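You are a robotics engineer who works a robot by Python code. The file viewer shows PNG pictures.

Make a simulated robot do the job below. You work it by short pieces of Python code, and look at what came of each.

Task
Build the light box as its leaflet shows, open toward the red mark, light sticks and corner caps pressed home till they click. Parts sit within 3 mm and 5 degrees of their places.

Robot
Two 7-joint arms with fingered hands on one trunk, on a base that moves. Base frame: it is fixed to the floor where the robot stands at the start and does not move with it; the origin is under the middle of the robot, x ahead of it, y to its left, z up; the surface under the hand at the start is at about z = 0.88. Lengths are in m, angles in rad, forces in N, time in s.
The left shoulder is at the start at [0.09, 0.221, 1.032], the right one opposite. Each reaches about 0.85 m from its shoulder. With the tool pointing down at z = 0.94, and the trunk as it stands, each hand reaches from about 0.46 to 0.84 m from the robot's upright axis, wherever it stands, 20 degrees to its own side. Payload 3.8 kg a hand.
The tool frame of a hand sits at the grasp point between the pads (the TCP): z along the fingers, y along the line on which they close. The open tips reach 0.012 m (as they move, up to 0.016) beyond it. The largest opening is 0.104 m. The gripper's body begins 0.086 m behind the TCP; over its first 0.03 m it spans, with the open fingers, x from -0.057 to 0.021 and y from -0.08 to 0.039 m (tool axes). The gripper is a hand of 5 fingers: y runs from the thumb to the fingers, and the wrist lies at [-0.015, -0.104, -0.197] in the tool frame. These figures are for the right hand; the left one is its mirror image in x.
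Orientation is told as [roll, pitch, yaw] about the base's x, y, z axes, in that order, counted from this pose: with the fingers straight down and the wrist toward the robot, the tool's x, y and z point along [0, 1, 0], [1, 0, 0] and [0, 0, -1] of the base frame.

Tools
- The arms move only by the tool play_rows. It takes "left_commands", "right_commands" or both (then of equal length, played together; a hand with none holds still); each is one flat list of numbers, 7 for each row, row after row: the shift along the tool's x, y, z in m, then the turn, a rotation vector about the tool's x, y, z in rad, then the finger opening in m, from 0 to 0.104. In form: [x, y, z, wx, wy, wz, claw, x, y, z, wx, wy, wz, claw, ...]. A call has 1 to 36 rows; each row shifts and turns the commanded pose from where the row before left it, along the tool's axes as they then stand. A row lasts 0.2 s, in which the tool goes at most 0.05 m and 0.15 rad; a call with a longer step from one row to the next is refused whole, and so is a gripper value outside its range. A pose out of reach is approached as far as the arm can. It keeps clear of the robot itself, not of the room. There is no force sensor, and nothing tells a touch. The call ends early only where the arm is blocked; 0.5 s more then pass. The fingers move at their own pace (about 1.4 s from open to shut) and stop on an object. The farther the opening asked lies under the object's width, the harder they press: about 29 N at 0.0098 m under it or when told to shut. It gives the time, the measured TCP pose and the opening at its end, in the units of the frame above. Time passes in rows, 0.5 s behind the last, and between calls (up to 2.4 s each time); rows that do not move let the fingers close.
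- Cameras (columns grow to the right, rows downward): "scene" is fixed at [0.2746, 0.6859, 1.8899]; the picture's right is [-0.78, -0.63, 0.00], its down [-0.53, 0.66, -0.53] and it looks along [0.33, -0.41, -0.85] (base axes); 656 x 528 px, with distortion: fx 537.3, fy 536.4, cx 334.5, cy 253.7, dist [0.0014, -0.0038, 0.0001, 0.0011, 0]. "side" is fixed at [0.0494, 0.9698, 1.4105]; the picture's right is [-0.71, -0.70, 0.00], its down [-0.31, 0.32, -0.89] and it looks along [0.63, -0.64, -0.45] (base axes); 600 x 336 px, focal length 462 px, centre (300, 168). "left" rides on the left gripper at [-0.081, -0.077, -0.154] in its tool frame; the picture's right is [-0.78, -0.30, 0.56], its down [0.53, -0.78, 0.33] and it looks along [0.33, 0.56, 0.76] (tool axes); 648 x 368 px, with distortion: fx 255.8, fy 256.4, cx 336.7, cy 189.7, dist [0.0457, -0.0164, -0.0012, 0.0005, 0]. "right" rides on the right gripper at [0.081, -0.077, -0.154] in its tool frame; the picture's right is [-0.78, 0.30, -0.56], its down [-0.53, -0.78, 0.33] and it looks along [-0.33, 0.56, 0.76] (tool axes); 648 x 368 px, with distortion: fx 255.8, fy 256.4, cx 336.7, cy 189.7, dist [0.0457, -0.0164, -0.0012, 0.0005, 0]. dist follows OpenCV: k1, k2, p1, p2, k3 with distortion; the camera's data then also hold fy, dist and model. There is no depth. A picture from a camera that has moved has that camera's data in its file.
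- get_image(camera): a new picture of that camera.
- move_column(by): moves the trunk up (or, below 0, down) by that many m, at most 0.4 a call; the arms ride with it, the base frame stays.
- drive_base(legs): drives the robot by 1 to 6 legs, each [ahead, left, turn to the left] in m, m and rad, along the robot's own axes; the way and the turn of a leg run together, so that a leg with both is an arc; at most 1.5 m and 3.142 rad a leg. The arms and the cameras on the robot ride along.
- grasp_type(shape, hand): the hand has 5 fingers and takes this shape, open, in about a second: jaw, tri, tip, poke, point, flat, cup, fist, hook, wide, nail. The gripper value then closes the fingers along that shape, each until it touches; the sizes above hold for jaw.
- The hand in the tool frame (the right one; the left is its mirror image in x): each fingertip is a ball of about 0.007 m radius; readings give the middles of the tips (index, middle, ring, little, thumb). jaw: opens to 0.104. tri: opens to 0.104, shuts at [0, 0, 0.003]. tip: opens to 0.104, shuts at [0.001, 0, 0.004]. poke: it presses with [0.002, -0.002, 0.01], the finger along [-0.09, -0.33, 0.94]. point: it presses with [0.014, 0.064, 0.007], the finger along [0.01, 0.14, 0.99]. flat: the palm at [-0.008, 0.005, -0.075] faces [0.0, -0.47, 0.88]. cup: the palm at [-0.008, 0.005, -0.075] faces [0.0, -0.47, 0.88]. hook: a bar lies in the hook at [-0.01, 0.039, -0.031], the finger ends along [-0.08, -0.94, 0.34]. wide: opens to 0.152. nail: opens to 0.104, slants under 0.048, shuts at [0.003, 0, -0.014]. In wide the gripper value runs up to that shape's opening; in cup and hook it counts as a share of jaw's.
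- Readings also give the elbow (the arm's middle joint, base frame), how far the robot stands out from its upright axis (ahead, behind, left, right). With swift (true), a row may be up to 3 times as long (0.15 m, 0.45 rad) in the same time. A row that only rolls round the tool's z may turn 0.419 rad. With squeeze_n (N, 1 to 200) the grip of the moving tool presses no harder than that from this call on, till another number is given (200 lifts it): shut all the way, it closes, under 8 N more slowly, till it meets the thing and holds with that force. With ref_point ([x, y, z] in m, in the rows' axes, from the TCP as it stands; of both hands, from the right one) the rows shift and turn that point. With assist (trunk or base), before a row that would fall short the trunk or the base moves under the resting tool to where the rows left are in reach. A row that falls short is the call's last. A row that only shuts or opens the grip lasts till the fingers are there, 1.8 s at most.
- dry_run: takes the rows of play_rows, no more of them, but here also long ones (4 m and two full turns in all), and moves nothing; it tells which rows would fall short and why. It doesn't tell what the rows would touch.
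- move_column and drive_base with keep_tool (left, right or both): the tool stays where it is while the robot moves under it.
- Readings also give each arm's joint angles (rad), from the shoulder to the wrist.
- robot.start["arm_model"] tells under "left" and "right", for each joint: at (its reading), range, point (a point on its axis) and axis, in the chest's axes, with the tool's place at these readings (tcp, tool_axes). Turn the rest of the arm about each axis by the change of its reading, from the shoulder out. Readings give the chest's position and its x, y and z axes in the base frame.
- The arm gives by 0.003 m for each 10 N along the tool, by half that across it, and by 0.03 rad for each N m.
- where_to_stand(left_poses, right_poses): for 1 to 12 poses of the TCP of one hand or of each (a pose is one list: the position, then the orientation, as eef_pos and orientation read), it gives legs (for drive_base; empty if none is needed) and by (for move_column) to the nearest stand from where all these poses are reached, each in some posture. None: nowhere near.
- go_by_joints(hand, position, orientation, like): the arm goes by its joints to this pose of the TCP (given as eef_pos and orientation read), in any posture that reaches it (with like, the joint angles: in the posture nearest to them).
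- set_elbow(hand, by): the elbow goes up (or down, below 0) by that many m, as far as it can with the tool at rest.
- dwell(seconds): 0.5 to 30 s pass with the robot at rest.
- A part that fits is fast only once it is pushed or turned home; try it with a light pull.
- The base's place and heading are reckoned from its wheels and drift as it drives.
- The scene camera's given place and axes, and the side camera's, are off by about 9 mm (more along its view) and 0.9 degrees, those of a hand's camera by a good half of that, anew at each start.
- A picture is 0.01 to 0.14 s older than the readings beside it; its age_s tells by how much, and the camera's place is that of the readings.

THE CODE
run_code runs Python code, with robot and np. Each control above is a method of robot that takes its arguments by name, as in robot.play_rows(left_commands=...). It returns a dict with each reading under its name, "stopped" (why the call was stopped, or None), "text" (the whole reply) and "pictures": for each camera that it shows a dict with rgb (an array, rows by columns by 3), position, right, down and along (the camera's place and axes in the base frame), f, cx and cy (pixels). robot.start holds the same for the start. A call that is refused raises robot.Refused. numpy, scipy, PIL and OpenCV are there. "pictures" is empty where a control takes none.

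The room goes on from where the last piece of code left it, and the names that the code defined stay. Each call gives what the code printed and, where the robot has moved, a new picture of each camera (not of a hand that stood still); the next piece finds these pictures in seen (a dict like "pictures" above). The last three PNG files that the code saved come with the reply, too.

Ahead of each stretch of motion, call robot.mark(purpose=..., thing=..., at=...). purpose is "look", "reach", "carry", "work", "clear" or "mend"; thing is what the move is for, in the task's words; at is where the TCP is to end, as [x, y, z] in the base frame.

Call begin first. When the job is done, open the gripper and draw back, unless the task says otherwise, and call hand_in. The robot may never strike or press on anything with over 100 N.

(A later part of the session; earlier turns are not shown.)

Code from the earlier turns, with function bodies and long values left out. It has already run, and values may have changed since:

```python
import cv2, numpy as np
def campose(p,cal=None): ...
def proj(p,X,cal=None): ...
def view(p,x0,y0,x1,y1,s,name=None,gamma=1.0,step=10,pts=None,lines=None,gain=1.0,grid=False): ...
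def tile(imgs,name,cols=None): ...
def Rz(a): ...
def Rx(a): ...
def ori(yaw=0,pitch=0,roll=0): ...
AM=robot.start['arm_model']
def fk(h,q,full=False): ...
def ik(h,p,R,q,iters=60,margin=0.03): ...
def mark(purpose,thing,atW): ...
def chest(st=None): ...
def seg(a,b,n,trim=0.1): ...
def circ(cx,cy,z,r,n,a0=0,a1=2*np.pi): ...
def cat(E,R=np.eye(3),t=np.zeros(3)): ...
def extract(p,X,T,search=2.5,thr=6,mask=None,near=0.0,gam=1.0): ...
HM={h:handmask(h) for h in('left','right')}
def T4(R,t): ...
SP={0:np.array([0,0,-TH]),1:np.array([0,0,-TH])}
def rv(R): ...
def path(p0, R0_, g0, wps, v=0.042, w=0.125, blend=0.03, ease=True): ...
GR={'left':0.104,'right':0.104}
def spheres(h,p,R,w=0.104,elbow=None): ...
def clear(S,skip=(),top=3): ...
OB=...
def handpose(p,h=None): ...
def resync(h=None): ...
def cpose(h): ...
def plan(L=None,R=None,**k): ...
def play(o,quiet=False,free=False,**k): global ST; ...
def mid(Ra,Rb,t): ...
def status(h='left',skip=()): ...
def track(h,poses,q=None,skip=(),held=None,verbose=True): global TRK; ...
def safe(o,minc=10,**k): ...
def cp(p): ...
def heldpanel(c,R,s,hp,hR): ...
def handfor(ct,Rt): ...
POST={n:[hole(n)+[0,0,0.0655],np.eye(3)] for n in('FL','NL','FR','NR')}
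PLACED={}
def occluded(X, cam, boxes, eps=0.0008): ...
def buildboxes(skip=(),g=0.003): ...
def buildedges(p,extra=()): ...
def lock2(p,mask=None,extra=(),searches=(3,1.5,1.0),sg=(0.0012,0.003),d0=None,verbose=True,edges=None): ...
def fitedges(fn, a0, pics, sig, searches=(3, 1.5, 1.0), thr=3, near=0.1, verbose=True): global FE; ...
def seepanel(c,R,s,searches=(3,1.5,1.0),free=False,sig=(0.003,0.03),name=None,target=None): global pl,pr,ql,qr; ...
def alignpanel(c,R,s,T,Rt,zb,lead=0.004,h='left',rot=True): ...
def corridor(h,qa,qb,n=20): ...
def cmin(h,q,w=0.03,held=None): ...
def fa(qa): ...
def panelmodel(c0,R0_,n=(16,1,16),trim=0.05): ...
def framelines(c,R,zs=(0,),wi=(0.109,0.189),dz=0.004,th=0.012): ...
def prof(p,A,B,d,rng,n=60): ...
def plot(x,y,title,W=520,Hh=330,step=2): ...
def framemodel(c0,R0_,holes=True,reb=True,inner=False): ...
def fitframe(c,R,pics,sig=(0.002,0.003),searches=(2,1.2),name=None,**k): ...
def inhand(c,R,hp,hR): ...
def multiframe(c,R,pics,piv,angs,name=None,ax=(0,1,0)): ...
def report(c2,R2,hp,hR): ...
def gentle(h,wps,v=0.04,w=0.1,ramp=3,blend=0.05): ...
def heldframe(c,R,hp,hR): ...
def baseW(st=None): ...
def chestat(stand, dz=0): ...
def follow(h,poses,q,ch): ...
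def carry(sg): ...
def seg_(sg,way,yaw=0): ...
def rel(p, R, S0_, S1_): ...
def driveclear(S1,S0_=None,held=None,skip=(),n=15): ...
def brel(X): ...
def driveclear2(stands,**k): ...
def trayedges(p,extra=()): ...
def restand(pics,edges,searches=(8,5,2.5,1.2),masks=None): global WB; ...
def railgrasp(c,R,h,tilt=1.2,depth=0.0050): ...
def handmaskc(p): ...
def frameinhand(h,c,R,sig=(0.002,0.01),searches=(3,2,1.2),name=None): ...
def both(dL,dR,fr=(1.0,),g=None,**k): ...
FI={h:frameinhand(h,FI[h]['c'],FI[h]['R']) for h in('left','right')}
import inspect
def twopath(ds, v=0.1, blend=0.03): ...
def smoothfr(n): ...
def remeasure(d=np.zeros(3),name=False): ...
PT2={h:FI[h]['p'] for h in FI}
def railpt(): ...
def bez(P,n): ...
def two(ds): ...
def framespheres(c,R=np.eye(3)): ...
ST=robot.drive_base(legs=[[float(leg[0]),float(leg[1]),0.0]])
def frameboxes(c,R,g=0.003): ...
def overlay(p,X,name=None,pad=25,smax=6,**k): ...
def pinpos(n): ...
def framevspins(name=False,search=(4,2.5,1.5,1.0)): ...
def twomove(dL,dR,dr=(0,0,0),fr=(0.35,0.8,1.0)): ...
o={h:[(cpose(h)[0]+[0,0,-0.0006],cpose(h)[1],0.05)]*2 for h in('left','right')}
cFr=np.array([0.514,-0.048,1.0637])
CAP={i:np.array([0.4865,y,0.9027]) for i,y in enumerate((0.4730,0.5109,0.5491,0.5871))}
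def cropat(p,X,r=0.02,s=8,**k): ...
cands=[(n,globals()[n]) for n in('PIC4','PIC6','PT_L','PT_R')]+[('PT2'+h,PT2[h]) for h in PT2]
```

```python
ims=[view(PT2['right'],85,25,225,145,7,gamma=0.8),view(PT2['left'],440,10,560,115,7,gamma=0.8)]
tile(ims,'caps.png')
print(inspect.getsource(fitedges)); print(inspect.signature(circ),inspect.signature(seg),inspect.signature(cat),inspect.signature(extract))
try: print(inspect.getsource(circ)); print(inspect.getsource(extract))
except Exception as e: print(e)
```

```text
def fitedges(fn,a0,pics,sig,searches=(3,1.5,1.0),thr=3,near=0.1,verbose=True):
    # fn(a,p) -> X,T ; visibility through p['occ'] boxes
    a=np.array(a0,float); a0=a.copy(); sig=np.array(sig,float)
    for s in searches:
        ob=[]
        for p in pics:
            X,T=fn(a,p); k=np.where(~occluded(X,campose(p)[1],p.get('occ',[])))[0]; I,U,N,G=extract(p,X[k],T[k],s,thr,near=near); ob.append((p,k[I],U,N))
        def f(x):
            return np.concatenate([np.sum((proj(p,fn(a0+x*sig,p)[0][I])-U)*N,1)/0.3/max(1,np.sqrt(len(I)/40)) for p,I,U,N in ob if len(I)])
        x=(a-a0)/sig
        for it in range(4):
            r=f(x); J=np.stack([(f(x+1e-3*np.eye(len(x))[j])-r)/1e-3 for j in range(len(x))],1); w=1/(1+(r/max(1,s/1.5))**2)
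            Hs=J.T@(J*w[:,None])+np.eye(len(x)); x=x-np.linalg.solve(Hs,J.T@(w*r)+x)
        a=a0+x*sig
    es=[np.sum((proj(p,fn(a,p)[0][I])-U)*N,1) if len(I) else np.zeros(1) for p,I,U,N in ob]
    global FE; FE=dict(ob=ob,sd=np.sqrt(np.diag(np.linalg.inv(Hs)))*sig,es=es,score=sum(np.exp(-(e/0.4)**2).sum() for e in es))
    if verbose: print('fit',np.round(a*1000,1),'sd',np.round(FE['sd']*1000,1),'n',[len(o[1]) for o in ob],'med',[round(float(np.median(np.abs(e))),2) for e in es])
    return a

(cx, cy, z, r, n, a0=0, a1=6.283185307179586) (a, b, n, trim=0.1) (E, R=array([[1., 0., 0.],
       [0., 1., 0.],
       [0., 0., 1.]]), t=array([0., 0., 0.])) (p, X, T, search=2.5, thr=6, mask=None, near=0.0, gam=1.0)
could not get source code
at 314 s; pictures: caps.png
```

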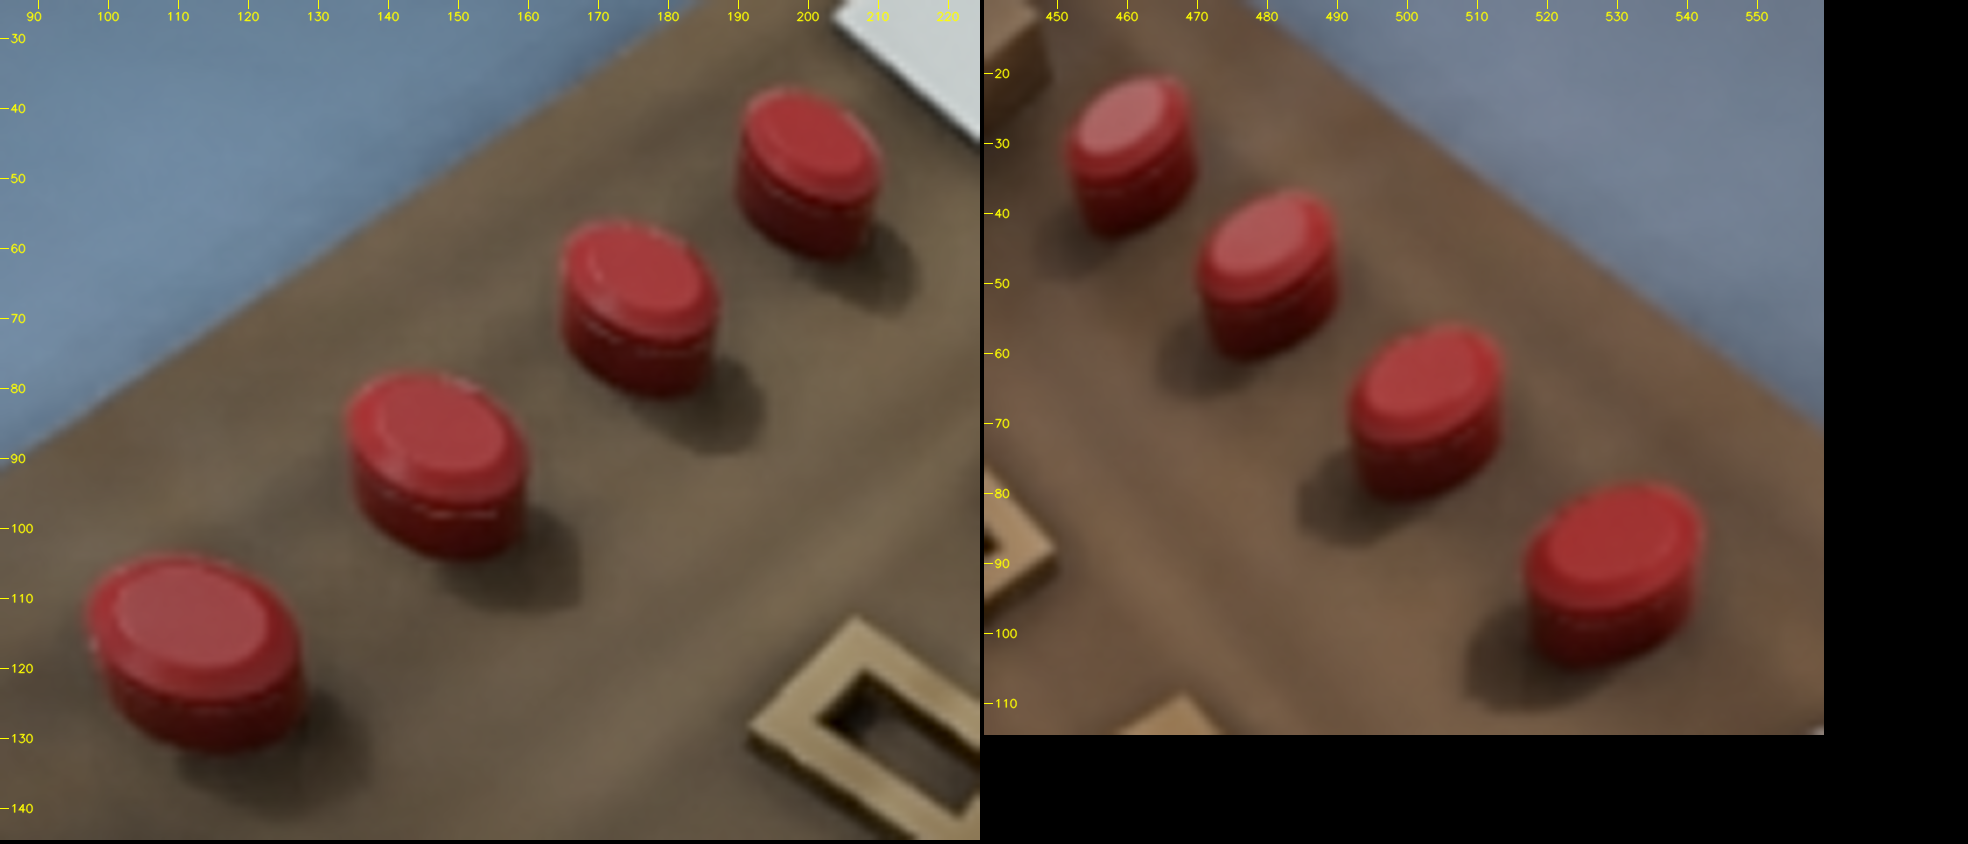

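```python
def revedges(c,R,p,rings,sides):
    # c: base centre, rings: (r,z,a0,a1,n) angles from camera azimuth ; sides: (r,z0,z1,n)
    v=(campose(p)[1]-c)@R; az=np.arctan2(v[1],v[0]); d=np.hypot(v[0],v[1]); X=[];T=[]
    for r,z,a0,a1,n in rings:
        a=az+a0+(np.arange(n)+0.5)/n*(a1-a0); X.append(np.c_[r*np.cos(a),r*np.sin(a),np.full(n,z)]); T.append(np.c_[-np.sin(a),np.cos(a),np.zeros(n)])
    for r,z0,z1,n in sides:
        for s in(-1,1):
            a=az+s*np.arccos(min(0.999,r/d)); z=z0+(np.arange(n)+0.5)/n*(z1-z0); X.append(np.c_[np.full(n,r*np.cos(a)),np.full(n,r*np.sin(a)),z]); T.append(np.tile([0,0,1.],(n,1)))
    return np.vstack(X)@R.T+c,np.vstack(T)@R.T
PI=np.pi
def capedges(c,R,p,D):
    r,h1,r2,h=D
    return revedges(c,R,p,[(r,0,-1.3,1.3,12),(r,h1,PI/2,1.5*PI,14),(r2,h,-PI*0.6,PI*0.6,12)],[(r,0.001,h1-0.001,3)])
def fn(a,p):
    E=[capedges(np.array([a[2*i],a[2*i+1],a[8]]),np.eye(3),p,a[9:13]) for i in range(4)]
    return np.vstack([e[0] for e in E]),np.vstack([e[1] for e in E])
ps=[dict(PT2['left']),dict(PT2['right'])]
for p in ps: p['mask']=None
a0=np.r_[np.concatenate([CAP[i][:2] for i in range(4)]),0.888,0.0095,0.012,0.007,0.0147]
for p in ps:
    a=fitedges(fn,a0,[p],[0.003]*8+[1e-5,0.002,0.002,0.002,0.002],searches=(3,2,1.2)); p['a']=a
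tile([view(ps[1],85,25,225,145,6,gamma=0.8,pts=list(fn(ps[1]['a'],ps[1])[0])),view(ps[0],440,10,560,115,7,gamma=0.8,pts=list(fn(ps[0]['a'],ps[0])[0]))],'caps.png')
```

```text
fit [486.3 471.8 486.3 510.1 486.6 548.4 486.8 586.8 888.    9.   13.4   6.2  15.8] sd [0.2 0.3 0.2 0.2 0.1 0.2 0.2 0.2 0.  0.1 0.4 0.1 0.3] n [165] med [0.14]
fit [487.  471.4 487.2 509.7 487.5 547.7 487.7 586.  888.    9.1  13.5   6.4  16. ] sd [0.1 0.1 0.1 0.2 0.1 0.2 0.2 0.2 0.  0.1 0.4 0.1 0.4] n [165] med [0.13]
at 314 s; pictures: caps.png
```

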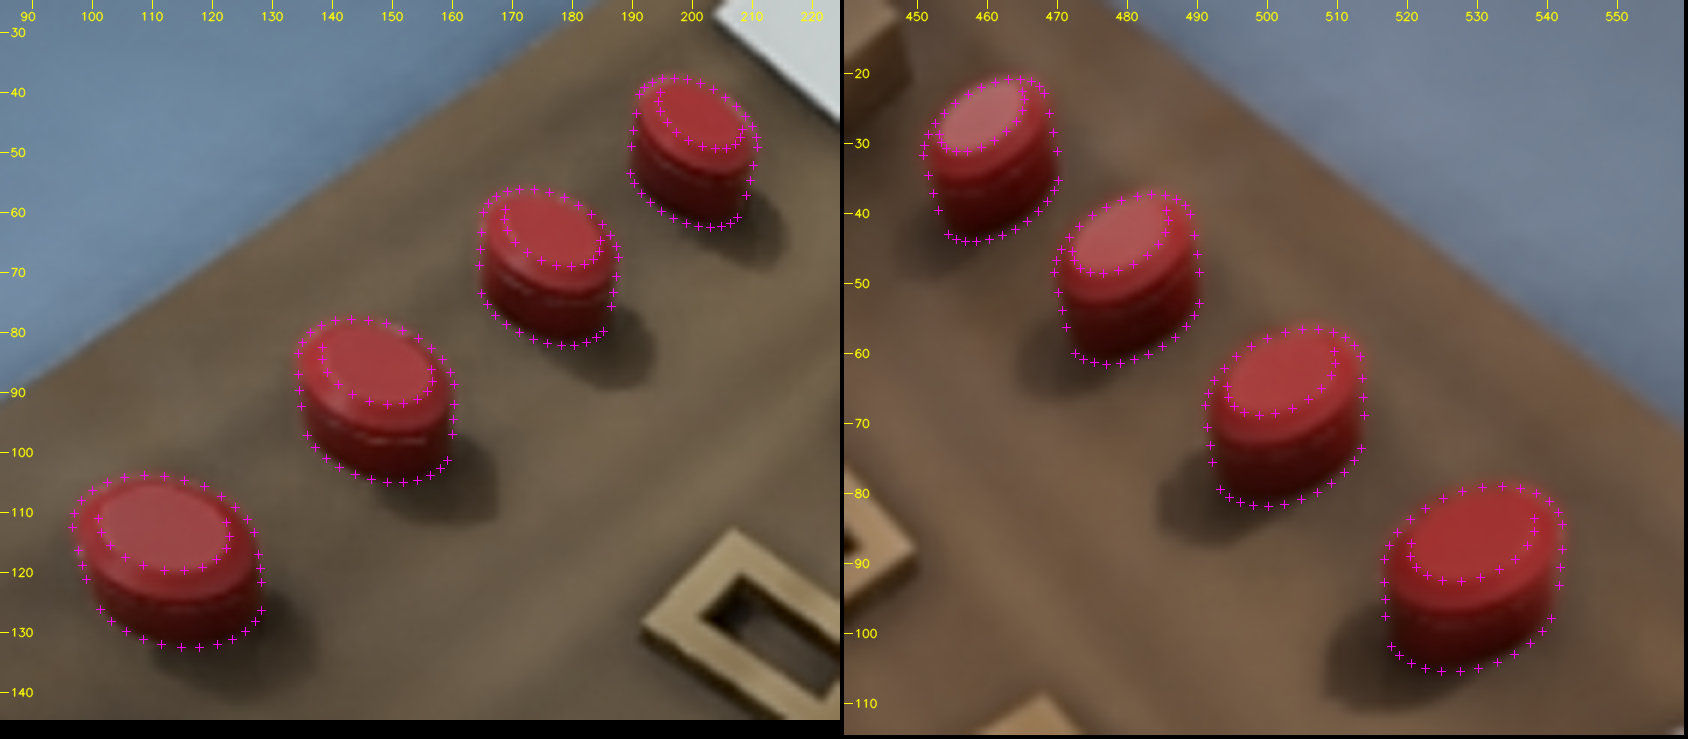

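```python
CD=np.array([0.009,0.0135,0.0063,0.016])
CAP={0:np.array([0.4867,0.4716,0.888]),1:np.array([0.4868,0.5099,0.888]),2:np.array([0.4870,0.5481,0.888]),3:np.array([0.4872,0.5864,0.888])}
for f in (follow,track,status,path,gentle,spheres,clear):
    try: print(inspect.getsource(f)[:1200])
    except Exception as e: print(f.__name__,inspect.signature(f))
```

```text
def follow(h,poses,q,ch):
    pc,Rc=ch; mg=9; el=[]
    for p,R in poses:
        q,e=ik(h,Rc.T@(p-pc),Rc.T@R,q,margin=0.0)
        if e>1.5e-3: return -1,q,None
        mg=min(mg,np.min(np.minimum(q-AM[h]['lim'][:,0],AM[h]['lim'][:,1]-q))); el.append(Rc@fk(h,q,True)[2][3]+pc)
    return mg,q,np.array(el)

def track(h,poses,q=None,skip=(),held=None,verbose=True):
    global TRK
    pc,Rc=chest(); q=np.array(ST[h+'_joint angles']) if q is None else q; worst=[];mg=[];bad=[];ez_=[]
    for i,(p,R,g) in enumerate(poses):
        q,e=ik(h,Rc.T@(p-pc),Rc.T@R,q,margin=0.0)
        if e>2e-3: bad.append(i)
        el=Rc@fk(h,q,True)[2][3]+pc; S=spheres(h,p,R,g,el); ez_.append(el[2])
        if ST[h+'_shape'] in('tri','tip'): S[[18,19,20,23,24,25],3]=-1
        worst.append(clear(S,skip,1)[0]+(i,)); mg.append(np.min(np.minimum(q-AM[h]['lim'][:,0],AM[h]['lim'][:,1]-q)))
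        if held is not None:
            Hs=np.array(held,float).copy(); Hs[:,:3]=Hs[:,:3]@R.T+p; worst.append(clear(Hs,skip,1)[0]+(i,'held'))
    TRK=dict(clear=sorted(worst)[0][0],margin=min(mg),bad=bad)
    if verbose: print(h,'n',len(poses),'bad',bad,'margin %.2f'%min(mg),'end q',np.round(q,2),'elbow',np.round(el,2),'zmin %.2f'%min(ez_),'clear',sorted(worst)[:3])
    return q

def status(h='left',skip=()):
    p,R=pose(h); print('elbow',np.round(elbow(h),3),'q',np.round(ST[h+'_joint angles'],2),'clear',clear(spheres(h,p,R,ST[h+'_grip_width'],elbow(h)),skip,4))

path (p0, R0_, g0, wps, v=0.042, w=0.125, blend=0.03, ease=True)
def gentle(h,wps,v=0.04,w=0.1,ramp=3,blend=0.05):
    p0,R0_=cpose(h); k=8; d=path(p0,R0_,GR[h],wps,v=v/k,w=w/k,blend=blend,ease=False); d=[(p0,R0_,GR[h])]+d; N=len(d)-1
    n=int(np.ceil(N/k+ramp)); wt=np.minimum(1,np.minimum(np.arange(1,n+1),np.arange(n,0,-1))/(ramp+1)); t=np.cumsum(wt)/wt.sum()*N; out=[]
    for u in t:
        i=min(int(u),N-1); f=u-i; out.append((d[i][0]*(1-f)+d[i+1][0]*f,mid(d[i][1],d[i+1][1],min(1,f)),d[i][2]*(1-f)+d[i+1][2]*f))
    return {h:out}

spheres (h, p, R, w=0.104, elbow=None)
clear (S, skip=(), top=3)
at 314 s; pictures: none, as the robot has not moved
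```

```python
def segs(wps,n=8):
    out=[]
    for (p0,R0),(p1,R1) in zip(wps[:-1],wps[1:]):
        for t in np.arange(1,n+1)/n: out.append((np.array(p0)*(1-t)+np.array(p1)*t,mid(R0,R1,t),0.035))
    return out
PIN={n:np.array([*pinpos(n)[:2],1.0637]) for n in POST}
p0,R0=cpose('left'); qs=np.array(ST['left_joint angles'])
for ya in(0,-20,-40,-60):
    print('pick yaw',ya)
    w=[(p0,R0),(p0+[0,0,0.06],R0),(np.array([0.49,0.45,1.10]),ori(ya)),(CAP[0]+[0,0,0.1],ori(ya)),(CAP[0]+[0,0,0.013],ori(ya))]
    q1=track('left',segs(w),skip=('tray','caps','table','fr0','fr1','fr2','fr3','wl'))
    if ya==-20: qpick=q1
for n in('NL','FL','NR','FR'):
  for yb in(-20,-50,-80):
    w=[(CAP[0]+[0,0,0.013],ori(-20)),(CAP[0]+[0,0,0.2],ori(-20)),(PIN[n]+[0,0,0.06],ori(yb)),(PIN[n]+[0,0,0.013],ori(yb))]
    print(n,yb,end=' '); track('left',segs(w),qpick,skip=('tray','caps','table','fr0','fr1','fr2','fr3','p'+n))
```

```text
pick yaw 0
left n 32 bad [] margin 0.14 end q [ 0.55  1.02 -0.4   1.62  1.71 -1.53 -1.28] elbow [0.18 0.63 1.07] zmin 1.07 clear [(-10, 'st1', 13, 24), (-10, 'st1', 13, 25), (-10, 'st1', 13, 26)]
pick yaw -20
left n 32 bad [] margin 0.00 end q [ 0.79  0.99 -0.64  1.48  1.77 -1.69 -1.58] elbow [0.21 0.62 1.08] zmin 1.08 clear [(-10, 'st1', 17, 26), (-10, 'st1', 17, 27), (-10, 'st1', 17, 28)]
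pick yaw -40
left n 32 bad [] margin 0.00 end q [ 1.25  1.02 -1.28  1.37  1.98 -1.7  -1.92] elbow [0.25 0.62 1.14] zmin 1.12 clear [(-18, 'st1', 22, 27), (-18, 'st1', 22, 28), (-18, 'st1', 22, 29)]
pick yaw -60
left n 32 bad [] margin 0.00 end q [ 1.68  0.92 -1.9   1.31  2.16 -1.68 -2.28] elbow [0.28 0.6  1.19] zmin 1.12 clear [(-15, 'st1', 21, 28), (-15, 'st1', 21, 29), (-15, 'st1', 21, 30)]
NL -20 left n 24 bad [] margin 0.00 end q [ 1.33  0.21 -0.97  1.62  1.62 -1.56 -0.58] elbow [0.36 0.42 1.12] zmin 1.09 clear [(-10, 'st1', 17, 0), (-10, 'st1', 17, 1), (-5, 'st1', 13, 2)]
NL -50 left n 24 bad [] margin 0.00 end q [ 1.39  0.05 -0.98  1.34  1.77 -1.81 -1.1 ] elbow [0.37 0.38 1.14] zmin 1.09 clear [(-10, 'st1', 17, 0), (-10, 'st1', 17, 1), (-5, 'st1', 13, 2)]
NL -80 left n 24 bad [] margin 0.00 end q [ 1.63 -0.06 -1.27  1.07  2.05 -1.94 -1.65] elbow [0.37 0.34 1.2 ] zmin 1.09 clear [(-10, 'st1', 17, 0), (-10, 'st1', 17, 1), (-5, 'st1', 13, 2)]
FL -20 left n 24 bad [] margin 0.00 end q [ 1.57 -0.11 -0.93  0.66  1.59 -1.64 -1.14] elbow [0.37 0.33 1.19] zmin 1.09 clear [(-10, 'st1', 17, 0), (-10, 'st1', 17, 1), (-5, 'st1', 13, 2)]
FL -50 left n 24 bad [14, 15, 16, 17, 18, 19, 20, 21, 22, 23] margin 0.00 end q [ 1.58 -0.27 -0.61  0.43  1.24 -1.97 -1.66] elbow [0.36 0.29 1.2 ] zmin 1.09 clear [(-10, 'st1', 17, 0), (-10, 'st1', 17, 1), (-5, 'st1', 13, 2)]
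FL -80 left n 24 bad [14, 15, 16, 17, 18, 19, 20, 21, 22, 23] margin 0.00 end q [ 1.96 -0.24 -2.17  0.43  2.86 -1.85 -2.22] elbow [0.35 0.29 1.27] zmin 1.09 clear [(-10, 'st1', 17, 0), (-10, 'st1', 17, 1), (-5, 'st1', 13, 2)]
NR -20 left n 24 bad [15, 16, 17, 18, 19, 20, 21, 22, 23] margin 0.00 end q [ 1.78 -0.4  -1.47  0.75  2.02 -1.16 -0.73] elbow [0.34 0.25 1.23] zmin 1.09 clear [(-10, 'st1', 17, 0), (-10, 'st1', 17, 1), (-5, 'st1', 13, 2)]
NR -50 left n 24 bad [14, 15, 16, 17, 18, 19, 20, 21, 22, 23] margin 0.00 end q [ 1.94 -0.4  -1.83  0.73  2.64 -1.26 -1.35] elbow [0.33 0.25 1.26] zmin 1.09 clear [(-10, 'st1', 17, 0), (-10, 'st1', 17, 1), (-5, 'st1', 13, 2)]
NR -80 left n 24 bad [14, 15, 16, 17, 18, 19, 20, 21, 22, 23] margin 0.00 end q [ 1.76 -0.4  -1.43  0.59  2.16 -1.58 -1.64] elbow [0.34 0.25 1.23] zmin 1.09 clear [(-10, 'st1', 17, 0), (-10, 'st1', 17, 1), (-5, 'st1', 13, 2)]
FR -20 left n 24 bad [14, 15, 16, 17, 18, 19, 20, 21, 22, 23] margin 0.00 end q [ 1.67 -0.25 -1.25  0.43  1.84 -1.34 -1.01] elbow [0.36 0.29 1.21] zmin 1.09 clear [(-10, 'st1', 17, 0), (-10, 'st1', 17, 1), (-5, 'st1', 13, 2)]
FR -50 left n 24 bad [13, 14, 15, 16, 17, 18, 19, 20, 21, 22, 23] margin 0.00 end q [ 1.76 -0.4  -1.18  0.03  1.86 -1.66 -1.6 ] elbow [0.34 0.25 1.24] zmin 1.09 clear [(-10, 'st1', 17, 0), (-10, 'st1', 17, 1), (-5, 'st1', 13, 2)]
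FR -80 left n 24 bad [12, 13, 14, 15, 16, 17, 18, 19, 20, 21, 22, 23] margin 0.00 end q [ 1.79 -0.4  -1.25  0.11  1.9  -1.89 -1.96] elbow [0.33 0.25 1.24] zmin 1.09 clear [(-10, 'st1', 17, 0), (-10, 'st1', 17, 1), (-5, 'st1', 13, 2)]
at 314 s; pictures: none, as the robot has not moved
```

```python
S=spheres('left',np.zeros(3),np.eye(3),0.035,np.array([0,-0.3,-0.4]))
for i,s in enumerate(S): print(i,np.round(s*1000).astype(int).tolist(),end='; ')
print(); print(np.round(chest()[0],3),np.round(chest()[1],3).tolist()); print(AM['left']['lim'].tolist())
for dz in(-0.2,-0.15,-0.1,-0.05,0,0.05):
    pc,Rc=chestat(np.array([0.05,0.16,0]),dz); print(dz,np.round(pc,3),np.round(np.degrees(rv(Rc)),1), np.round(Rc@fk('left',np.zeros(7),True)[2][1]+pc,3))
print(ST['text'][-900:])
```

```text
0 [18, 0, -100, 40]; 1 [15, -40, -120, 42]; 2 [15, -75, -160, 45]; 3 [15, -104, -197, 56]; 4 [-81, -77, -154, 28]; 5 [-40, -90, -180, 25]; 6 [-10, 24, -85, 13]; 7 [-10, 32, -63, 12]; 8 [-9, 40, -41, 11]; 9 [-9, 32, -19, 9]; 10 [-8, 24, 3, 8]; 11 [9, 24, -85, 13]; 12 [9, 32, -63, 12]; 13 [8, 40, -41, 11]; 14 [8, 32, -19, 9]; 15 [8, 24, 3, 8]; 16 [28, 24, -85, 13]; 17 [27, 32, -63, 12]; 18 [26, 40, -41, 11]; 19 [25, 32, -19, 9]; 20 [24, 24, 3, 8]; 21 [45, 24, -85, 13]; 22 [43, 32, -68, 12]; 23 [42, 40, -50, 11]; 24 [40, 32, -32, 9]; 25 [38, 24, -15, 8]; 26 [0, -45, -100, 22]; 27 [0, -42, -74, 18]; 28 [0, -39, -48, 13]; 29 [0, -32, -23, 11]; 30 [0, -24, 3, 8]; 31 [13, -133, -227, 38]; 32 [11, -161, -256, 38]; 33 [9, -188, -284, 38]; 34 [6, -216, -313, 38]; 35 [4, -243, -341, 38]; 36 [2, -271, -370, 38]; 37 [0, -300, -400, 78]; 
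[0.041 0.165 1.202] [[0.996, -0.001, 0.089], [0.001, 1.0, -0.0], [-0.089, 0.0, 0.996]]
[[-1.15192, 2.96706], [-0.40143, 2.56563], [-2.56563, 2.56563], [0.03491, 2.51327], [-2.86234, 2.86234], [-2.00713, 2.00713], [-3.00197, 3.00197]]
-0.2 [0.085 0.162 1.048] [ 0.  13.4  0.1] [0.123 0.383 1.039]
-0.15 [0.072 0.162 1.1  ] [ 0.  10.7  0.1] [0.11  0.383 1.092]
-0.1 [0.058 0.162 1.151] [-0.   8.1  0.1] [0.097 0.383 1.146]
-0.05 [0.045 0.162 1.203] [-0.   5.4  0.1] [0.084 0.383 1.2  ]
0 [0.031 0.162 1.255] [-0.   2.7  0.1] [0.07  0.383 1.254]
0.05 [0.018 0.162 1.307] [-0.  -0.   0.1] [0.057 0.383 1.307]
]
left_joint angles: [1.295, 0.148, -0.911, 1.461, 1.372, -1.508, -0.435]
left_elbow: [0.4465, 0.3178, 1.1127]
right_eef_pos: [0.4685, -0.2669, 1.0612]
right_orientation: [-0.002, 0.038, 1.36]
right_grip_width: 0.0502
right_shape: tri
right_fingertips: [[0.0089, 0.0317, 0.0049], [-0.0088, 0.0322, 0.0053], [-0.0245, -0.0067, -0.0565], [-0.0354, -0.0083, -0.0619], [-0.0007, -0.0327, 0.0024]]
right_joint angles: [2.014, 1.194, -1.847, 1.497, 2.278, -1.464, -1.304]
right_elbow: [0.1349, -0.3563, 1.2371]
left joints allow a turn about the tool's z of: [1.222, -2.967]
right joints allow a turn about the tool's z of: [4.189, -1.745]
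trunk travel left (down, up): [-0.274, 0.183]
robot x, y, heading: [0.0832, 0.1471, -0.224]
stands out: [0.532, 0.372, 0.365, 0.545]
chest position: [0.0771, 0.1508, 1.202]
chest axes: [[0.9718, -0.2186, -0.0886], [0.2195, 0.9756, 0.0001], [0.0865, -0.0196, 0.9961]]
at 314 s; pictures: none, as the robot has not moved
```

```python
print(np.round(ori(0),2).tolist(), np.round(ori(-20),2).tolist())
for z in(0.99,0.95,0.901):
    S=spheres('left',np.array([0.4867,0.4716,z]),ori(0),0.035,np.array([0.18,0.63,1.07])); S[[18,19,20,23,24,25],3]=-1; print(z,clear(S,('tray','caps','table'),3))
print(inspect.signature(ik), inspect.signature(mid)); print(CAP[0], np.round(S[13],3))
```

```text
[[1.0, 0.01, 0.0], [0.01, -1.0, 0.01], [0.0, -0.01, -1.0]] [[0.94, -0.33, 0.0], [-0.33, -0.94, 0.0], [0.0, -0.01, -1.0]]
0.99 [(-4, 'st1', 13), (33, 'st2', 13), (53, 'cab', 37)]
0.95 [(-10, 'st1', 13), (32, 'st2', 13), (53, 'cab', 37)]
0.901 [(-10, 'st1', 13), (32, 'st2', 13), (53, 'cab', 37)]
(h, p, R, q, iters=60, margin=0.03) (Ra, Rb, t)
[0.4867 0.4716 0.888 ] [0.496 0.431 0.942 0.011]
at 314 s; pictures: none, as the robot has not moved
```

```python
import types, dis
R0=np.array([[0,1,0],[1,0,0],[0,0,-1.]])
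mine='d fr o ok r c1 h hp hR p tgt ds cNow SB S0 leg pics ex X T FP CAP cands ims PI fn ps a0 a CD PIN p0 R0 qs w q1 S i b c_ R_ s_ two bez overlay segs cropat pinpos z s n f ya yb pc Rc dz uv cFr'.split()
def gl(code):
    s={i.argval for i in dis.get_instructions(code) if i.opname in('LOAD_GLOBAL','LOAD_NAME')}
    for c in code.co_consts:
        if isinstance(c,types.CodeType): s|=gl(c)
    return s
USED={}
for k_,v_ in list(globals().items()):
    if isinstance(v_,types.FunctionType) and v_.__globals__ is globals():
        for g_ in gl(v_.__code__): USED.setdefault(g_,[]).append(k_)
print({k:v for k,v in USED.items() if k in mine})
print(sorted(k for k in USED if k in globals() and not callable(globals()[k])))
print(np.round(ori(0),2).tolist())
```

```text
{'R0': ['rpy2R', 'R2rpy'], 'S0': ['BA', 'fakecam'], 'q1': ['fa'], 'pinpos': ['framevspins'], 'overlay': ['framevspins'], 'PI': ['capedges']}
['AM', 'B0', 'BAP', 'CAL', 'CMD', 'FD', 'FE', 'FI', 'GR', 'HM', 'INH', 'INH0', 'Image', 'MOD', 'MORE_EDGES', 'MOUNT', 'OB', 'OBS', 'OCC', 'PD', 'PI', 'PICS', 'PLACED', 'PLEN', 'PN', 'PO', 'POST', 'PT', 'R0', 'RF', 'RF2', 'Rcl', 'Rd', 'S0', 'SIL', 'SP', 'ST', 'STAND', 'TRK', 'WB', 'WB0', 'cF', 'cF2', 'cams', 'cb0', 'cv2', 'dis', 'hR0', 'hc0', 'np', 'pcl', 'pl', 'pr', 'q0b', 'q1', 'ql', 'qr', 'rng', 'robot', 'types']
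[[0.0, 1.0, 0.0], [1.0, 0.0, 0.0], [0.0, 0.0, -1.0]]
at 314 s; pictures: none, as the robot has not moved
```

```python
S0=robot.start
pA,RA=cpose('left')
for ya in(20,0,-20,-40):
    print('pick yaw',ya,end=' ')
    w=[(pA,RA),(pA+[0,0,0.06],RA),(np.array([0.49,0.45,1.10]),ori(ya)),(CAP[0]+[0,0,0.1],ori(ya)),(CAP[0]+[0,0,0.013],ori(ya))]
    qq=track('left',segs(w),skip=('tray','caps','table','fr0','fr1','fr2','fr3','wl'))
    if ya==0: qpick=qq
for n in('NL','FL','NR','FR'):
  for yb in(0,-30,-60,-90):
    w=[(CAP[0]+[0,0,0.013],ori(0)),(CAP[0]+[0,0,0.2],ori(0)),(PIN[n]+[0,0,0.06],ori(yb)),(PIN[n]+[0,0,0.013],ori(yb))]
    print(n,yb,end=' '); track('left',segs(w),qpick,skip=('tray','caps','table','fr0','fr1','fr2','fr3','p'+n,'st1'))
```

```text
pick yaw 20 left n 32 bad [] margin 0.20 end q [ 0.55  1.34 -0.74  2.24  0.63 -1.26  1.28] elbow [0.14 0.67 1.13] zmin 1.12 clear [(-5, 'cab', 37, 26), (-4, 'cab', 37, 24), (-4, 'cab', 37, 25)]
pick yaw 0 left n 32 bad [] margin 0.25 end q [ 0.4   1.46 -0.6   2.21  0.81 -0.95  0.91] elbow [0.12 0.67 1.16] zmin 1.11 clear [(-19, 'cab', 37, 29), (-19, 'cab', 37, 30), (-19, 'cab', 37, 31)]
pick yaw -20 left n 32 bad [] margin 0.33 end q [ 0.27  1.5  -0.46  2.12  1.14 -0.75  0.35] elbow [0.11 0.68 1.17] zmin 1.11 clear [(-21, 'cab', 37, 31), (-19, 'cab', 37, 30), (-17, 'cab', 37, 29)]
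pick yaw -40 left n 32 bad [] margin 0.39 end q [ 0.11  1.34 -0.2   1.99  1.48 -0.88 -0.31] elbow [0.11 0.67 1.13] zmin 1.11 clear [(-23, 'cab', 37, 25), (-23, 'cab', 37, 26), (-23, 'cab', 37, 27)]
NL 0 left n 24 bad [] margin 0.00 end q [ 1.54  0.12 -1.26  1.93  0.88 -1.95  1.55] elbow [0.37 0.39 1.17] zmin 1.11 clear [(-19, 'cab', 37, 0), (-17, 'cab', 37, 1), (-14, 'cab', 37, 2)]
NL -30 left n 24 bad [] margin 0.13 end q [ 1.32  0.2  -1.07  2.02  0.83 -1.76  0.94] elbow [0.36 0.42 1.11] zmin 1.11 clear [(-19, 'cab', 37, 0), (-17, 'cab', 37, 1), (-14, 'cab', 37, 2)]
NL -60 left n 24 bad [] margin 0.23 end q [ 1.26  0.27 -0.97  1.96  1.08 -1.55  0.38] elbow [0.35 0.44 1.1 ] zmin 1.10 clear [(-19, 'cab', 37, 0), (-17, 'cab', 37, 1), (-14, 'cab', 37, 2)]
NL -90 left n 24 bad [] margin 0.25 end q [ 1.25  0.24 -0.92  1.78  1.39 -1.53 -0.22] elbow [0.35 0.43 1.1 ] zmin 1.10 clear [(-19, 'cab', 37, 0), (-17, 'cab', 37, 1), (-14, 'cab', 37, 2)]
FL 0 left n 24 bad [] margin 0.10 end q [ 1.42 -0.   -1.06  1.41  0.59 -1.75  1.06] elbow [0.37 0.36 1.14] zmin 1.11 clear [(-19, 'cab', 37, 0), (-17, 'cab', 37, 1), (-14, 'cab', 37, 2)]
FL -30 left n 24 bad [] margin 0.25 end q [ 1.37  0.1  -0.98  1.46  0.8  -1.52  0.56] elbow [0.37 0.39 1.13] zmin 1.11 clear [(-19, 'cab', 37, 0), (-17, 'cab', 37, 1), (-14, 'cab', 37, 2)]
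FL -60 left n 24 bad [] margin 0.25 end q [ 1.36  0.11 -0.9   1.33  1.11 -1.42 -0.06] elbow [0.37 0.4  1.13] zmin 1.11 clear [(-19, 'cab', 37, 0), (-17, 'cab', 37, 1), (-14, 'cab', 37, 2)]
FL -90 left n 24 bad [] margin 0.25 end q [ 1.44  0.01 -0.86  1.01  1.4  -1.52 -0.71] elbow [0.37 0.37 1.15] zmin 1.11 clear [(-19, 'cab', 37, 0), (-17, 'cab', 37, 1), (-14, 'cab', 37, 2)]
NR 0 left n 24 bad [15, 16, 17, 18, 19, 20, 21, 22, 23] margin 0.00 end q [ 2.07 -0.4  -1.71  1.07  1.42 -1.5   1.8 ] elbow [0.32 0.25 1.3 ] zmin 1.10 clear [(-19, 'cab', 37, 0), (-17, 'cab', 37, 1), (-14, 'cab', 37, 2)]
NR -30 left n 24 bad [15, 16, 17, 18, 19, 20, 21, 22, 23] margin 0.00 end q [ 1.82 -0.4  -1.46  1.12  1.1  -1.35  1.14] elbow [0.33 0.25 1.24] zmin 1.10 clear [(-19, 'cab', 37, 0), (-17, 'cab', 37, 1), (-14, 'cab', 37, 2)]
NR -60 left n 24 bad [] margin 0.00 end q [ 1.68 -0.37 -1.35  1.11  1.22 -1.18  0.46] elbow [0.34 0.25 1.21] zmin 1.10 clear [(-19, 'cab', 37, 0), (-17, 'cab', 37, 1), (-14, 'cab', 37, 2)]
NR -90 left n 24 bad [15, 16] margin 0.00 end q [ 1.88 -0.39 -1.6   0.89  2.01 -0.99 -0.35] elbow [0.33 0.25 1.25] zmin 1.10 clear [(-19, 'cab', 37, 0), (-17, 'cab', 37, 1), (-14, 'cab', 37, 2)]
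FR 0 left n 24 bad [14, 15, 16, 17, 18, 19, 20, 21, 22, 23] margin 0.00 end q [ 1.74 -0.4  -1.48  0.71  0.99 -1.44  1.37] elbow [0.34 0.25 1.22] zmin 1.10 clear [(-19, 'cab', 37, 0), (-17, 'cab', 37, 1), (-14, 'cab', 37, 2)]
FR -30 left n 24 bad [15, 16, 17, 18, 19, 20, 21, 22, 23] margin 0.00 end q [ 1.94 -0.4  -1.85  0.74  1.59 -0.98  0.83] elbow [0.33 0.25 1.26] zmin 1.10 clear [(-19, 'cab', 37, 0), (-17, 'cab', 37, 1), (-14, 'cab', 37, 2)]
FR -60 left n 24 bad [15, 16, 17, 18, 19, 20, 21, 22, 23] margin 0.00 end q [ 1.75 -0.4  -1.45  0.57  1.52 -0.98  0.05] elbow [0.34 0.25 1.22] zmin 1.10 clear [(-19, 'cab', 37, 0), (-17, 'cab', 37, 1), (-14, 'cab', 37, 2)]
FR -90 left n 24 bad [14, 15, 16, 17, 18, 19, 20, 21, 22, 23] margin 0.00 end q [ 1.87 -0.4  -1.82  0.53  2.36 -0.95 -0.73] elbow [0.33 0.25 1.24] zmin 1.10 clear [(-19, 'cab', 37, 0), (-17, 'cab', 37, 1), (-14, 'cab', 37, 2)]
at 314 s; pictures: none, as the robot has not moved
```

```python
SEED={'left':[np.array([1.3,0.15,-0.91,1.46,1.37,-1.5,-0.44]),np.array([0.4,1.2,-0.6,1.9,0.9,-1.0,0.5]),np.array([1.8,-0.1,-1.5,1.0,1.4,-1.2,0.3])]}
SEED['right']=SEED['left']
def reachm(h,p,R,ch,ms=(0.35,0.25,0.15,0.05)):
    pc,Rc=ch
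    for m in ms:
        for q in SEED[h]:
            qq,e=ik(h,Rc.T@(p-pc),Rc.T@R,q.copy(),margin=m)
            if e<1e-3 and qq[5]<0.3: return m
    return 0
STK={1:np.array([0.4955,0.4216,1.0215]),2:np.array([0.4955,0.380,1.0215]),3:np.array([0.4955,0.3381,1.0215]),4:np.array([0.4955,0.2971,1.0215])}
SH={(i,j):np.array([0.514+i*0.0351,-0.048+j*0.1502,0.9056]) for i in(-1,1) for j in(-1,1)}
def Rlean(h,yaw,lam):
    return Rx(np.radians(lam*(1 if h=='right' else -1)))@ori(yaw)
print(np.round(Rlean('right',0,25)@[0,0,-1],2),np.round(Rlean('left',0,25)@[0,0,-1],2))
import time; t0=time.time()
def evalstand(S,dz):
    ch=chestat(np.array(S),dz); r={}
    r['cap3']=max(reachm('left',CAP[3]+[0,0,0.013],ori(y),ch) for y in(0,))
    r['cap0']=reachm('left',CAP[0]+[0,0,0.013],ori(0),ch)
    r['FR']=reachm('left',PIN['FR']+[0,0,0.05],ori(-45),ch)
    r['NR']=reachm('left',PIN['NR']+[0,0,0.05],ori(-55),ch)
    r['NL']=reachm('left',PIN['NL']+[0,0,0.05],ori(-45),ch)
    r['dif']=reachm('left',np.array([0.5297,0.7174,0.905]),ori(-10),ch); r['dif2']=reachm('left',np.array([0.514,-0.048,1.11]),ori(-10),ch)
    r['Rs3']=reachm('right',STK[3]+[0,0,-0.01],Rlean('right',10,25),ch); r['Rs3u']=reachm('right',STK[3]+[0,0,0.1],Rlean('right',10,25),ch)
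    r['Rh']=reachm('right',SH[-1,-1]+[0,0,0.11],Rlean('right',10,25),ch)
    r['Lh']=reachm('left',SH[-1,1]+[0,0,0.11],Rlean('left',-10,25),ch)
    return r
for S in([0.10,0.10,0],[0.10,0.06,0],[0.10,0.02,0],[0.06,0.04,0],[0.10,-0.02,0]):
    for dz in(-0.05,): print(S,dz,evalstand(S,dz),round(time.time()-t0))
```

```text
[ 0.   -0.42  0.91] [0.   0.42 0.91]
[0.1, 0.1, 0] -0.05 {'cap3': 0.35, 'cap0': 0.15, 'FR': 0.15, 'NR': 0.25, 'NL': 0.15, 'dif': 0.35, 'dif2': 0.35, 'Rs3': 0.35, 'Rs3u': 0.35, 'Rh': 0.15, 'Lh': 0.05} 1
[0.1, 0.06, 0] -0.05 {'cap3': 0.35, 'cap0': 0.25, 'FR': 0.25, 'NR': 0.35, 'NL': 0.15, 'dif': 0.35, 'dif2': 0.35, 'Rs3': 0.25, 'Rs3u': 0.25, 'Rh': 0.05, 'Lh': 0} 3
[0.1, 0.02, 0] -0.05 {'cap3': 0.35, 'cap0': 0.35, 'FR': 0.35, 'NR': 0.35, 'NL': 0.05, 'dif': 0.35, 'dif2': 0.35, 'Rs3': 0.15, 'Rs3u': 0.15, 'Rh': 0.05, 'Lh': 0} 5
[0.06, 0.04, 0] -0.05 {'cap3': 0.35, 'cap0': 0.35, 'FR': 0.25, 'NR': 0.35, 'NL': 0.25, 'dif': 0.35, 'dif2': 0.35, 'Rs3': 0.25, 'Rs3u': 0.15, 'Rh': 0.15, 'Lh': 0.05} 6
[0.1, -0.02, 0] -0.05 {'cap3': 0.35, 'cap0': 0.35, 'FR': 0.35, 'NR': 0.35, 'NL': 0.05, 'dif': 0, 'dif2': 0.35, 'Rs3': 0, 'Rs3u': 0, 'Rh': 0, 'Lh': 0} 9
at 314 s; pictures: none, as the robot has not moved
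```

```python
for S in([0.05,0.07,0],[0.05,0.05,0],[0.05,0.03,0],[0.03,0.05,0],[0.01,0.05,0]):
    for dz in(-0.05,0.0): print(S,dz,evalstand(S,dz))
ch=chestat(np.array([0.05,0.05,0]),-0.05)
for lam in(15,25,35):
    print(lam,[(y,[reachm('left',SH[i,1]+[0,0,z],Rlean('left',y,lam),ch) for i in(-1,1) for z in(0.11,0.2)]) for y in(10,0,-15,-30,-45)])
```

```text
[0.05, 0.07, 0] -0.05 {'cap3': 0.35, 'cap0': 0.35, 'FR': 0.15, 'NR': 0.35, 'NL': 0.25, 'dif': 0.35, 'dif2': 0.35, 'Rs3': 0.35, 'Rs3u': 0.35, 'Rh': 0.25, 'Lh': 0.15}
[0.05, 0.07, 0] 0.0 {'cap3': 0.35, 'cap0': 0.35, 'FR': 0.15, 'NR': 0.35, 'NL': 0.25, 'dif': 0.35, 'dif2': 0.35, 'Rs3': 0.25, 'Rs3u': 0.25, 'Rh': 0.35, 'Lh': 0.25}
[0.05, 0.05, 0] -0.05 {'cap3': 0.35, 'cap0': 0.35, 'FR': 0.25, 'NR': 0.35, 'NL': 0.25, 'dif': 0.35, 'dif2': 0.35, 'Rs3': 0.25, 'Rs3u': 0.25, 'Rh': 0.25, 'Lh': 0.15}
[0.05, 0.05, 0] 0.0 {'cap3': 0.35, 'cap0': 0.35, 'FR': 0.25, 'NR': 0.35, 'NL': 0.25, 'dif': 0.35, 'dif2': 0.35, 'Rs3': 0.25, 'Rs3u': 0.25, 'Rh': 0.35, 'Lh': 0.25}
[0.05, 0.03, 0] -0.05 {'cap3': 0.35, 'cap0': 0.35, 'FR': 0.25, 'NR': 0.35, 'NL': 0.25, 'dif': 0.35, 'dif2': 0.35, 'Rs3': 0.15, 'Rs3u': 0.15, 'Rh': 0.25, 'Lh': 0.15}
[0.05, 0.03, 0] 0.0 {'cap3': 0.35, 'cap0': 0.35, 'FR': 0.25, 'NR': 0.35, 'NL': 0.25, 'dif': 0, 'dif2': 0.35, 'Rs3': 0.15, 'Rs3u': 0.15, 'Rh': 0.25, 'Lh': 0.25}
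[0.03, 0.05, 0] -0.05 {'cap3': 0.35, 'cap0': 0.35, 'FR': 0.15, 'NR': 0.35, 'NL': 0.35, 'dif': 0.35, 'dif2': 0.35, 'Rs3': 0.25, 'Rs3u': 0.25, 'Rh': 0.35, 'Lh': 0.25}
[0.03, 0.05, 0] 0.0 {'cap3': 0.35, 'cap0': 0.35, 'FR': 0.15, 'NR': 0.35, 'NL': 0.35, 'dif': 0, 'dif2': 0.35, 'Rs3': 0.25, 'Rs3u': 0.25, 'Rh': 0.35, 'Lh': 0.25}
[0.01, 0.05, 0] -0.05 {'cap3': 0.35, 'cap0': 0.35, 'FR': 0.05, 'NR': 0.35, 'NL': 0.35, 'dif': 0.35, 'dif2': 0.35, 'Rs3': 0.25, 'Rs3u': 0.25, 'Rh': 0.35, 'Lh': 0.25}
[0.01, 0.05, 0] 0.0 {'cap3': 0.35, 'cap0': 0.35, 'FR': 0.05, 'NR': 0.35, 'NL': 0.35, 'dif': 0, 'dif2': 0.35, 'Rs3': 0.15, 'Rs3u': 0.25, 'Rh': 0.35, 'Lh': 0.35}
15 [(10, [0.15, 0.25, 0.35, 0.35]), (0, [0.15, 0.25, 0.35, 0.35]), (-15, [0.15, 0.25, 0.35, 0.35]), (-30, [0.15, 0.25, 0.35, 0.35]), (-45, [0.25, 0.25, 0.35, 0.35])]
25 [(10, [0.15, 0.15, 0.35, 0.35]), (0, [0.15, 0.15, 0.35, 0.35]), (-15, [0.15, 0.15, 0.35, 0.35]), (-30, [0.15, 0.25, 0.35, 0.35]), (-45, [0.25, 0.25, 0.35, 0.35])]
35 [(10, [0.15, 0.15, 0.35, 0.35]), (0, [0.15, 0.15, 0.35, 0.35]), (-15, [0.15, 0.15, 0.35, 0.35]), (-30, [0.25, 0.15, 0.35, 0.35]), (-45, [0.25, 0.25, 0.35, 0.35])]
at 314 s; pictures: none, as the robot has not moved
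```

```python
def virt(p,hp2,hR2):
    q=dict(p); hp,hR=handpose(p); q['fix']=T4(hR2,np.array(hp2,float))@np.linalg.inv(T4(hR,hp))@p['fix']; return q
SC=np.array([0.045,0.055,baseW()[2]]); dS=np.r_[SC[:2]-baseW()[:2],0]; print(baseW(),dS)
RP=(np.array([0.48,-0.36,1.10]),Rx(np.radians(20))@ori(80))
q=virt(FI['right']['p'],*RP); uv=proj(q,np.array([PIN[n]+[0,0,0.01] for n in PIN])); print(list(PIN),np.round(uv).tolist(),[bool(HM['right'][int(v),int(u)]) for u,v in uv],np.round(campose(q)[1],3))
LP=(np.array([0.487,0.42,1.10]),ori(-15))
q=virt(FI['left']['p'],*LP); uv=proj(q,np.array([CAP[i] for i in CAP]+[STK[i] for i in STK])); print(np.round(uv).tolist(),[bool(HM['left'][int(np.clip(v,0,367)),int(np.clip(u,0,647))]) for u,v in uv])
pL,RL=cpose('left'); pR,RR=cpose('right')
o=plan(L=[(pL+[0,0,0.05],RL,0.05),(pL+[0,0.08,0.06],RL,0.04),(LP[0]-dS,LP[1],0.036)],R=[(pR+[0,0,0.05],RR,0.05),(RP[0]-dS+[0,0,0.015],RP[1],0.04)],blend=0.03)
print([np.round(a[0]*1000).tolist() for a in o['left']]); print([np.round(a[0]*1000).tolist() for a in o['right']])
safe(o,10,skip=('fr1','fr3'))
```

```text
[ 0.0477  0.1628 -0.0016] [-0.0027 -0.1078  0.    ]
['FL', 'NL', 'FR', 'NR'] [[363.0, 97.0], [302.0, 53.0], [380.0, 162.0], [293.0, 109.0]] [False, False, True, False] [ 0.385 -0.473  1.221]
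[[399.0, 293.0], [379.0, 310.0], [361.0, 327.0], [343.0, 343.0], [378.0, 250.0], [409.0, 221.0], [443.0, 189.0], [478.0, 156.0]] [False, True, True, True, False, False, False, False]
[[515.0, 62.0, 1084.0], [515.0, 77.0, 1112.0], [515.0, 113.0, 1120.0], [515.0, 151.0, 1123.0], [512.0, 187.0, 1121.0], [510.0, 223.0, 1119.0], [508.0, 259.0, 1117.0], [505.0, 295.0, 1114.0], [503.0, 331.0, 1112.0], [500.0, 367.0, 1110.0], [498.0, 402.0, 1108.0], [496.0, 438.0, 1106.0], [493.0, 474.0, 1103.0], [491.0, 510.0, 1101.0], [490.0, 528.0, 1100.0]]
[[515.0, -153.0, 1080.0], [512.0, -162.0, 1106.0], [505.0, -186.0, 1112.0], [496.0, -212.0, 1113.0], [487.0, -239.0, 1114.0], [483.0, -252.0, 1115.0], [483.0, -252.0, 1115.0], [483.0, -252.0, 1115.0], [483.0, -252.0, 1115.0], [483.0, -252.0, 1115.0], [483.0, -252.0, 1115.0], [483.0, -252.0, 1115.0], [483.0, -252.0, 1115.0], [483.0, -252.0, 1115.0], [483.0, -252.0, 1115.0]]
left n 15 bad [] margin 0.36 end q [ 0.55  1.77 -0.26  2.04  1.72 -1.03  0.18] elbow [0.08 0.67 1.26] zmin 1.11 clear [(-2, 'cab', 37, 12), (19, 'cab', 37, 13), (28, 'wl', 30, 0)]
right n 15 bad [] margin 0.27 end q [ 2.    1.38 -1.8   1.22  2.59 -1.67 -1.41] elbow [ 0.16 -0.34  1.22] zmin 1.22 clear [(22, 'wr', 30, 0), (48, 'wr', 30, 1), (49, 'wr', 15, 2)]
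NOT CLEAR
at 314 s; pictures: none, as the robot has not moved
```

```python
for yw,ln,pp in((65,25,(0.49,-0.36,1.10)),(55,25,(0.50,-0.35,1.10)),(55,30,(0.50,-0.35,1.10)),(45,30,(0.52,-0.35,1.10))):
    RP=(np.array(pp),Rx(np.radians(ln))@ori(yw)); q=virt(FI['right']['p'],*RP); uv=proj(q,np.array([PIN[n]+[0,0,0.01] for n in PIN])); print(yw,ln,np.round(uv).tolist(),[bool(HM['right'][int(v),int(u)]) for u,v in uv],np.round(campose(q)[1],3),reachm('right',*RP,chestat(SC,-0.05)))
RP=(np.array([0.50,-0.35,1.10]),Rx(np.radians(28))@ori(55))
o=plan(L=[(pL+[0,0,0.05],RL,0.05),(pL+[0,0.08,0.06],RL,0.04),(np.array([0.495,0.40,1.11]),ori(-40),0.036)],R=[(pR+[0,0,0.05],RR,0.05),(RP[0]-dS+[0,0,0.0],RP[1],0.04)],blend=0.03)
ok=safe(o,10,skip=('fr1','fr3'))
```

```text
65 25 [[311.0, 78.0], [235.0, 42.0], [346.0, 143.0], [243.0, 109.0]] [False, False, False, False] [ 0.381 -0.458  1.222] 0.35
55 25 [[277.0, 60.0], [185.0, 29.0], [325.0, 132.0], [206.0, 112.0]] [False, False, False, False] [ 0.386 -0.431  1.231] 0.35
55 30 [[273.0, 79.0], [183.0, 54.0], [322.0, 143.0], [205.0, 127.0]] [False, False, False, False] [ 0.386 -0.442  1.223] 0.35
45 30 [[228.0, 64.0], [117.0, 46.0], [291.0, 132.0], [153.0, 135.0]] [False, False, False, False] [ 0.405 -0.424  1.233] 0.35
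left n 11 bad [] margin 0.35 end q [ 0.92  1.09 -0.37  2.05  1.48 -1.53  0.04] elbow [0.21 0.64 1.12] zmin 1.11 clear [(28, 'wl', 30, 0), (49, 'wl', 15, 1), (57, 'wl', 10, 2)]
right n 11 bad [] margin 0.23 end q [ 1.98  1.48 -1.83  1.35  2.63 -1.37 -1.07] elbow [ 0.13 -0.34  1.21] zmin 1.21 clear [(23, 'wr', 30, 0), (45, 'wr', 15, 3), (45, 'wr', 15, 4)]
dry 11 rows: every row is in reach
at 314 s; pictures: scene, side
```

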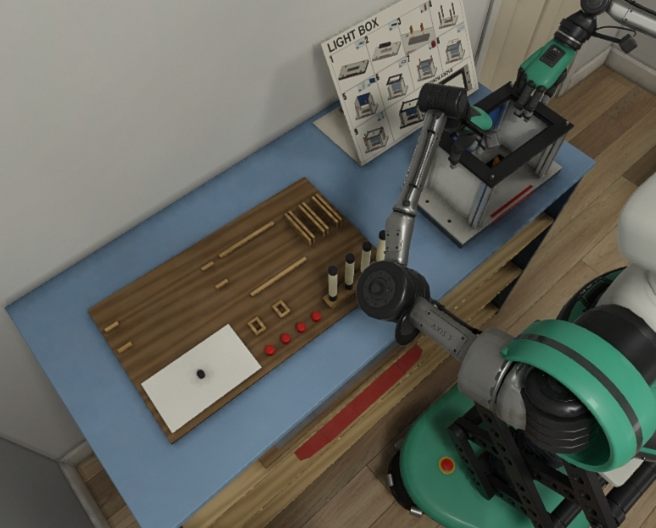

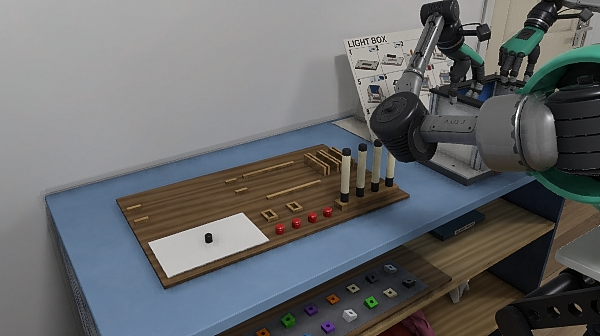

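```python
mark('clear','black frame',o['left'][-1][0])
r=play(o,free=True); print(r['stopped'])
if r['stopped'] is None and driveclear2([SC])>15:
    Sb=baseW(); leg=Rz(-Sb[2])@np.r_[SC[:2]-Sb[:2],0]
    mark('reach','red corner cap',cpose('left')[0]+dS)
    ST=robot.drive_base(legs=[[float(leg[0]),float(leg[1]),0.0]]); print(ST['stopped'])
    STAND=4; SP[4]=SP[3].copy(); resync(); print(baseW())
```

```text
left miss mm [-2.2 -1.6 -1. ] deg [-0.15 -0.18  0.09] w 36.5 q [ 1.01  1.18 -0.48  2.06  1.55 -1.44  0.05] t 316.7
right miss mm [ 0.9 -2.   1.6] deg [0.17 0.   0.22] w 40.6 q [ 1.92  1.48 -1.76  1.34  2.63 -1.38 -1.07] t 316.7
None
[(48, 'cab', 37, 'left', 0.0), (53, 'cab', 37, 'left', 0.07), (57, 'cab', 37, 'left', 0.14)]
None
[0.0385 0.059  0.0034]
at 318 s; pictures: scene, right, left, side
```

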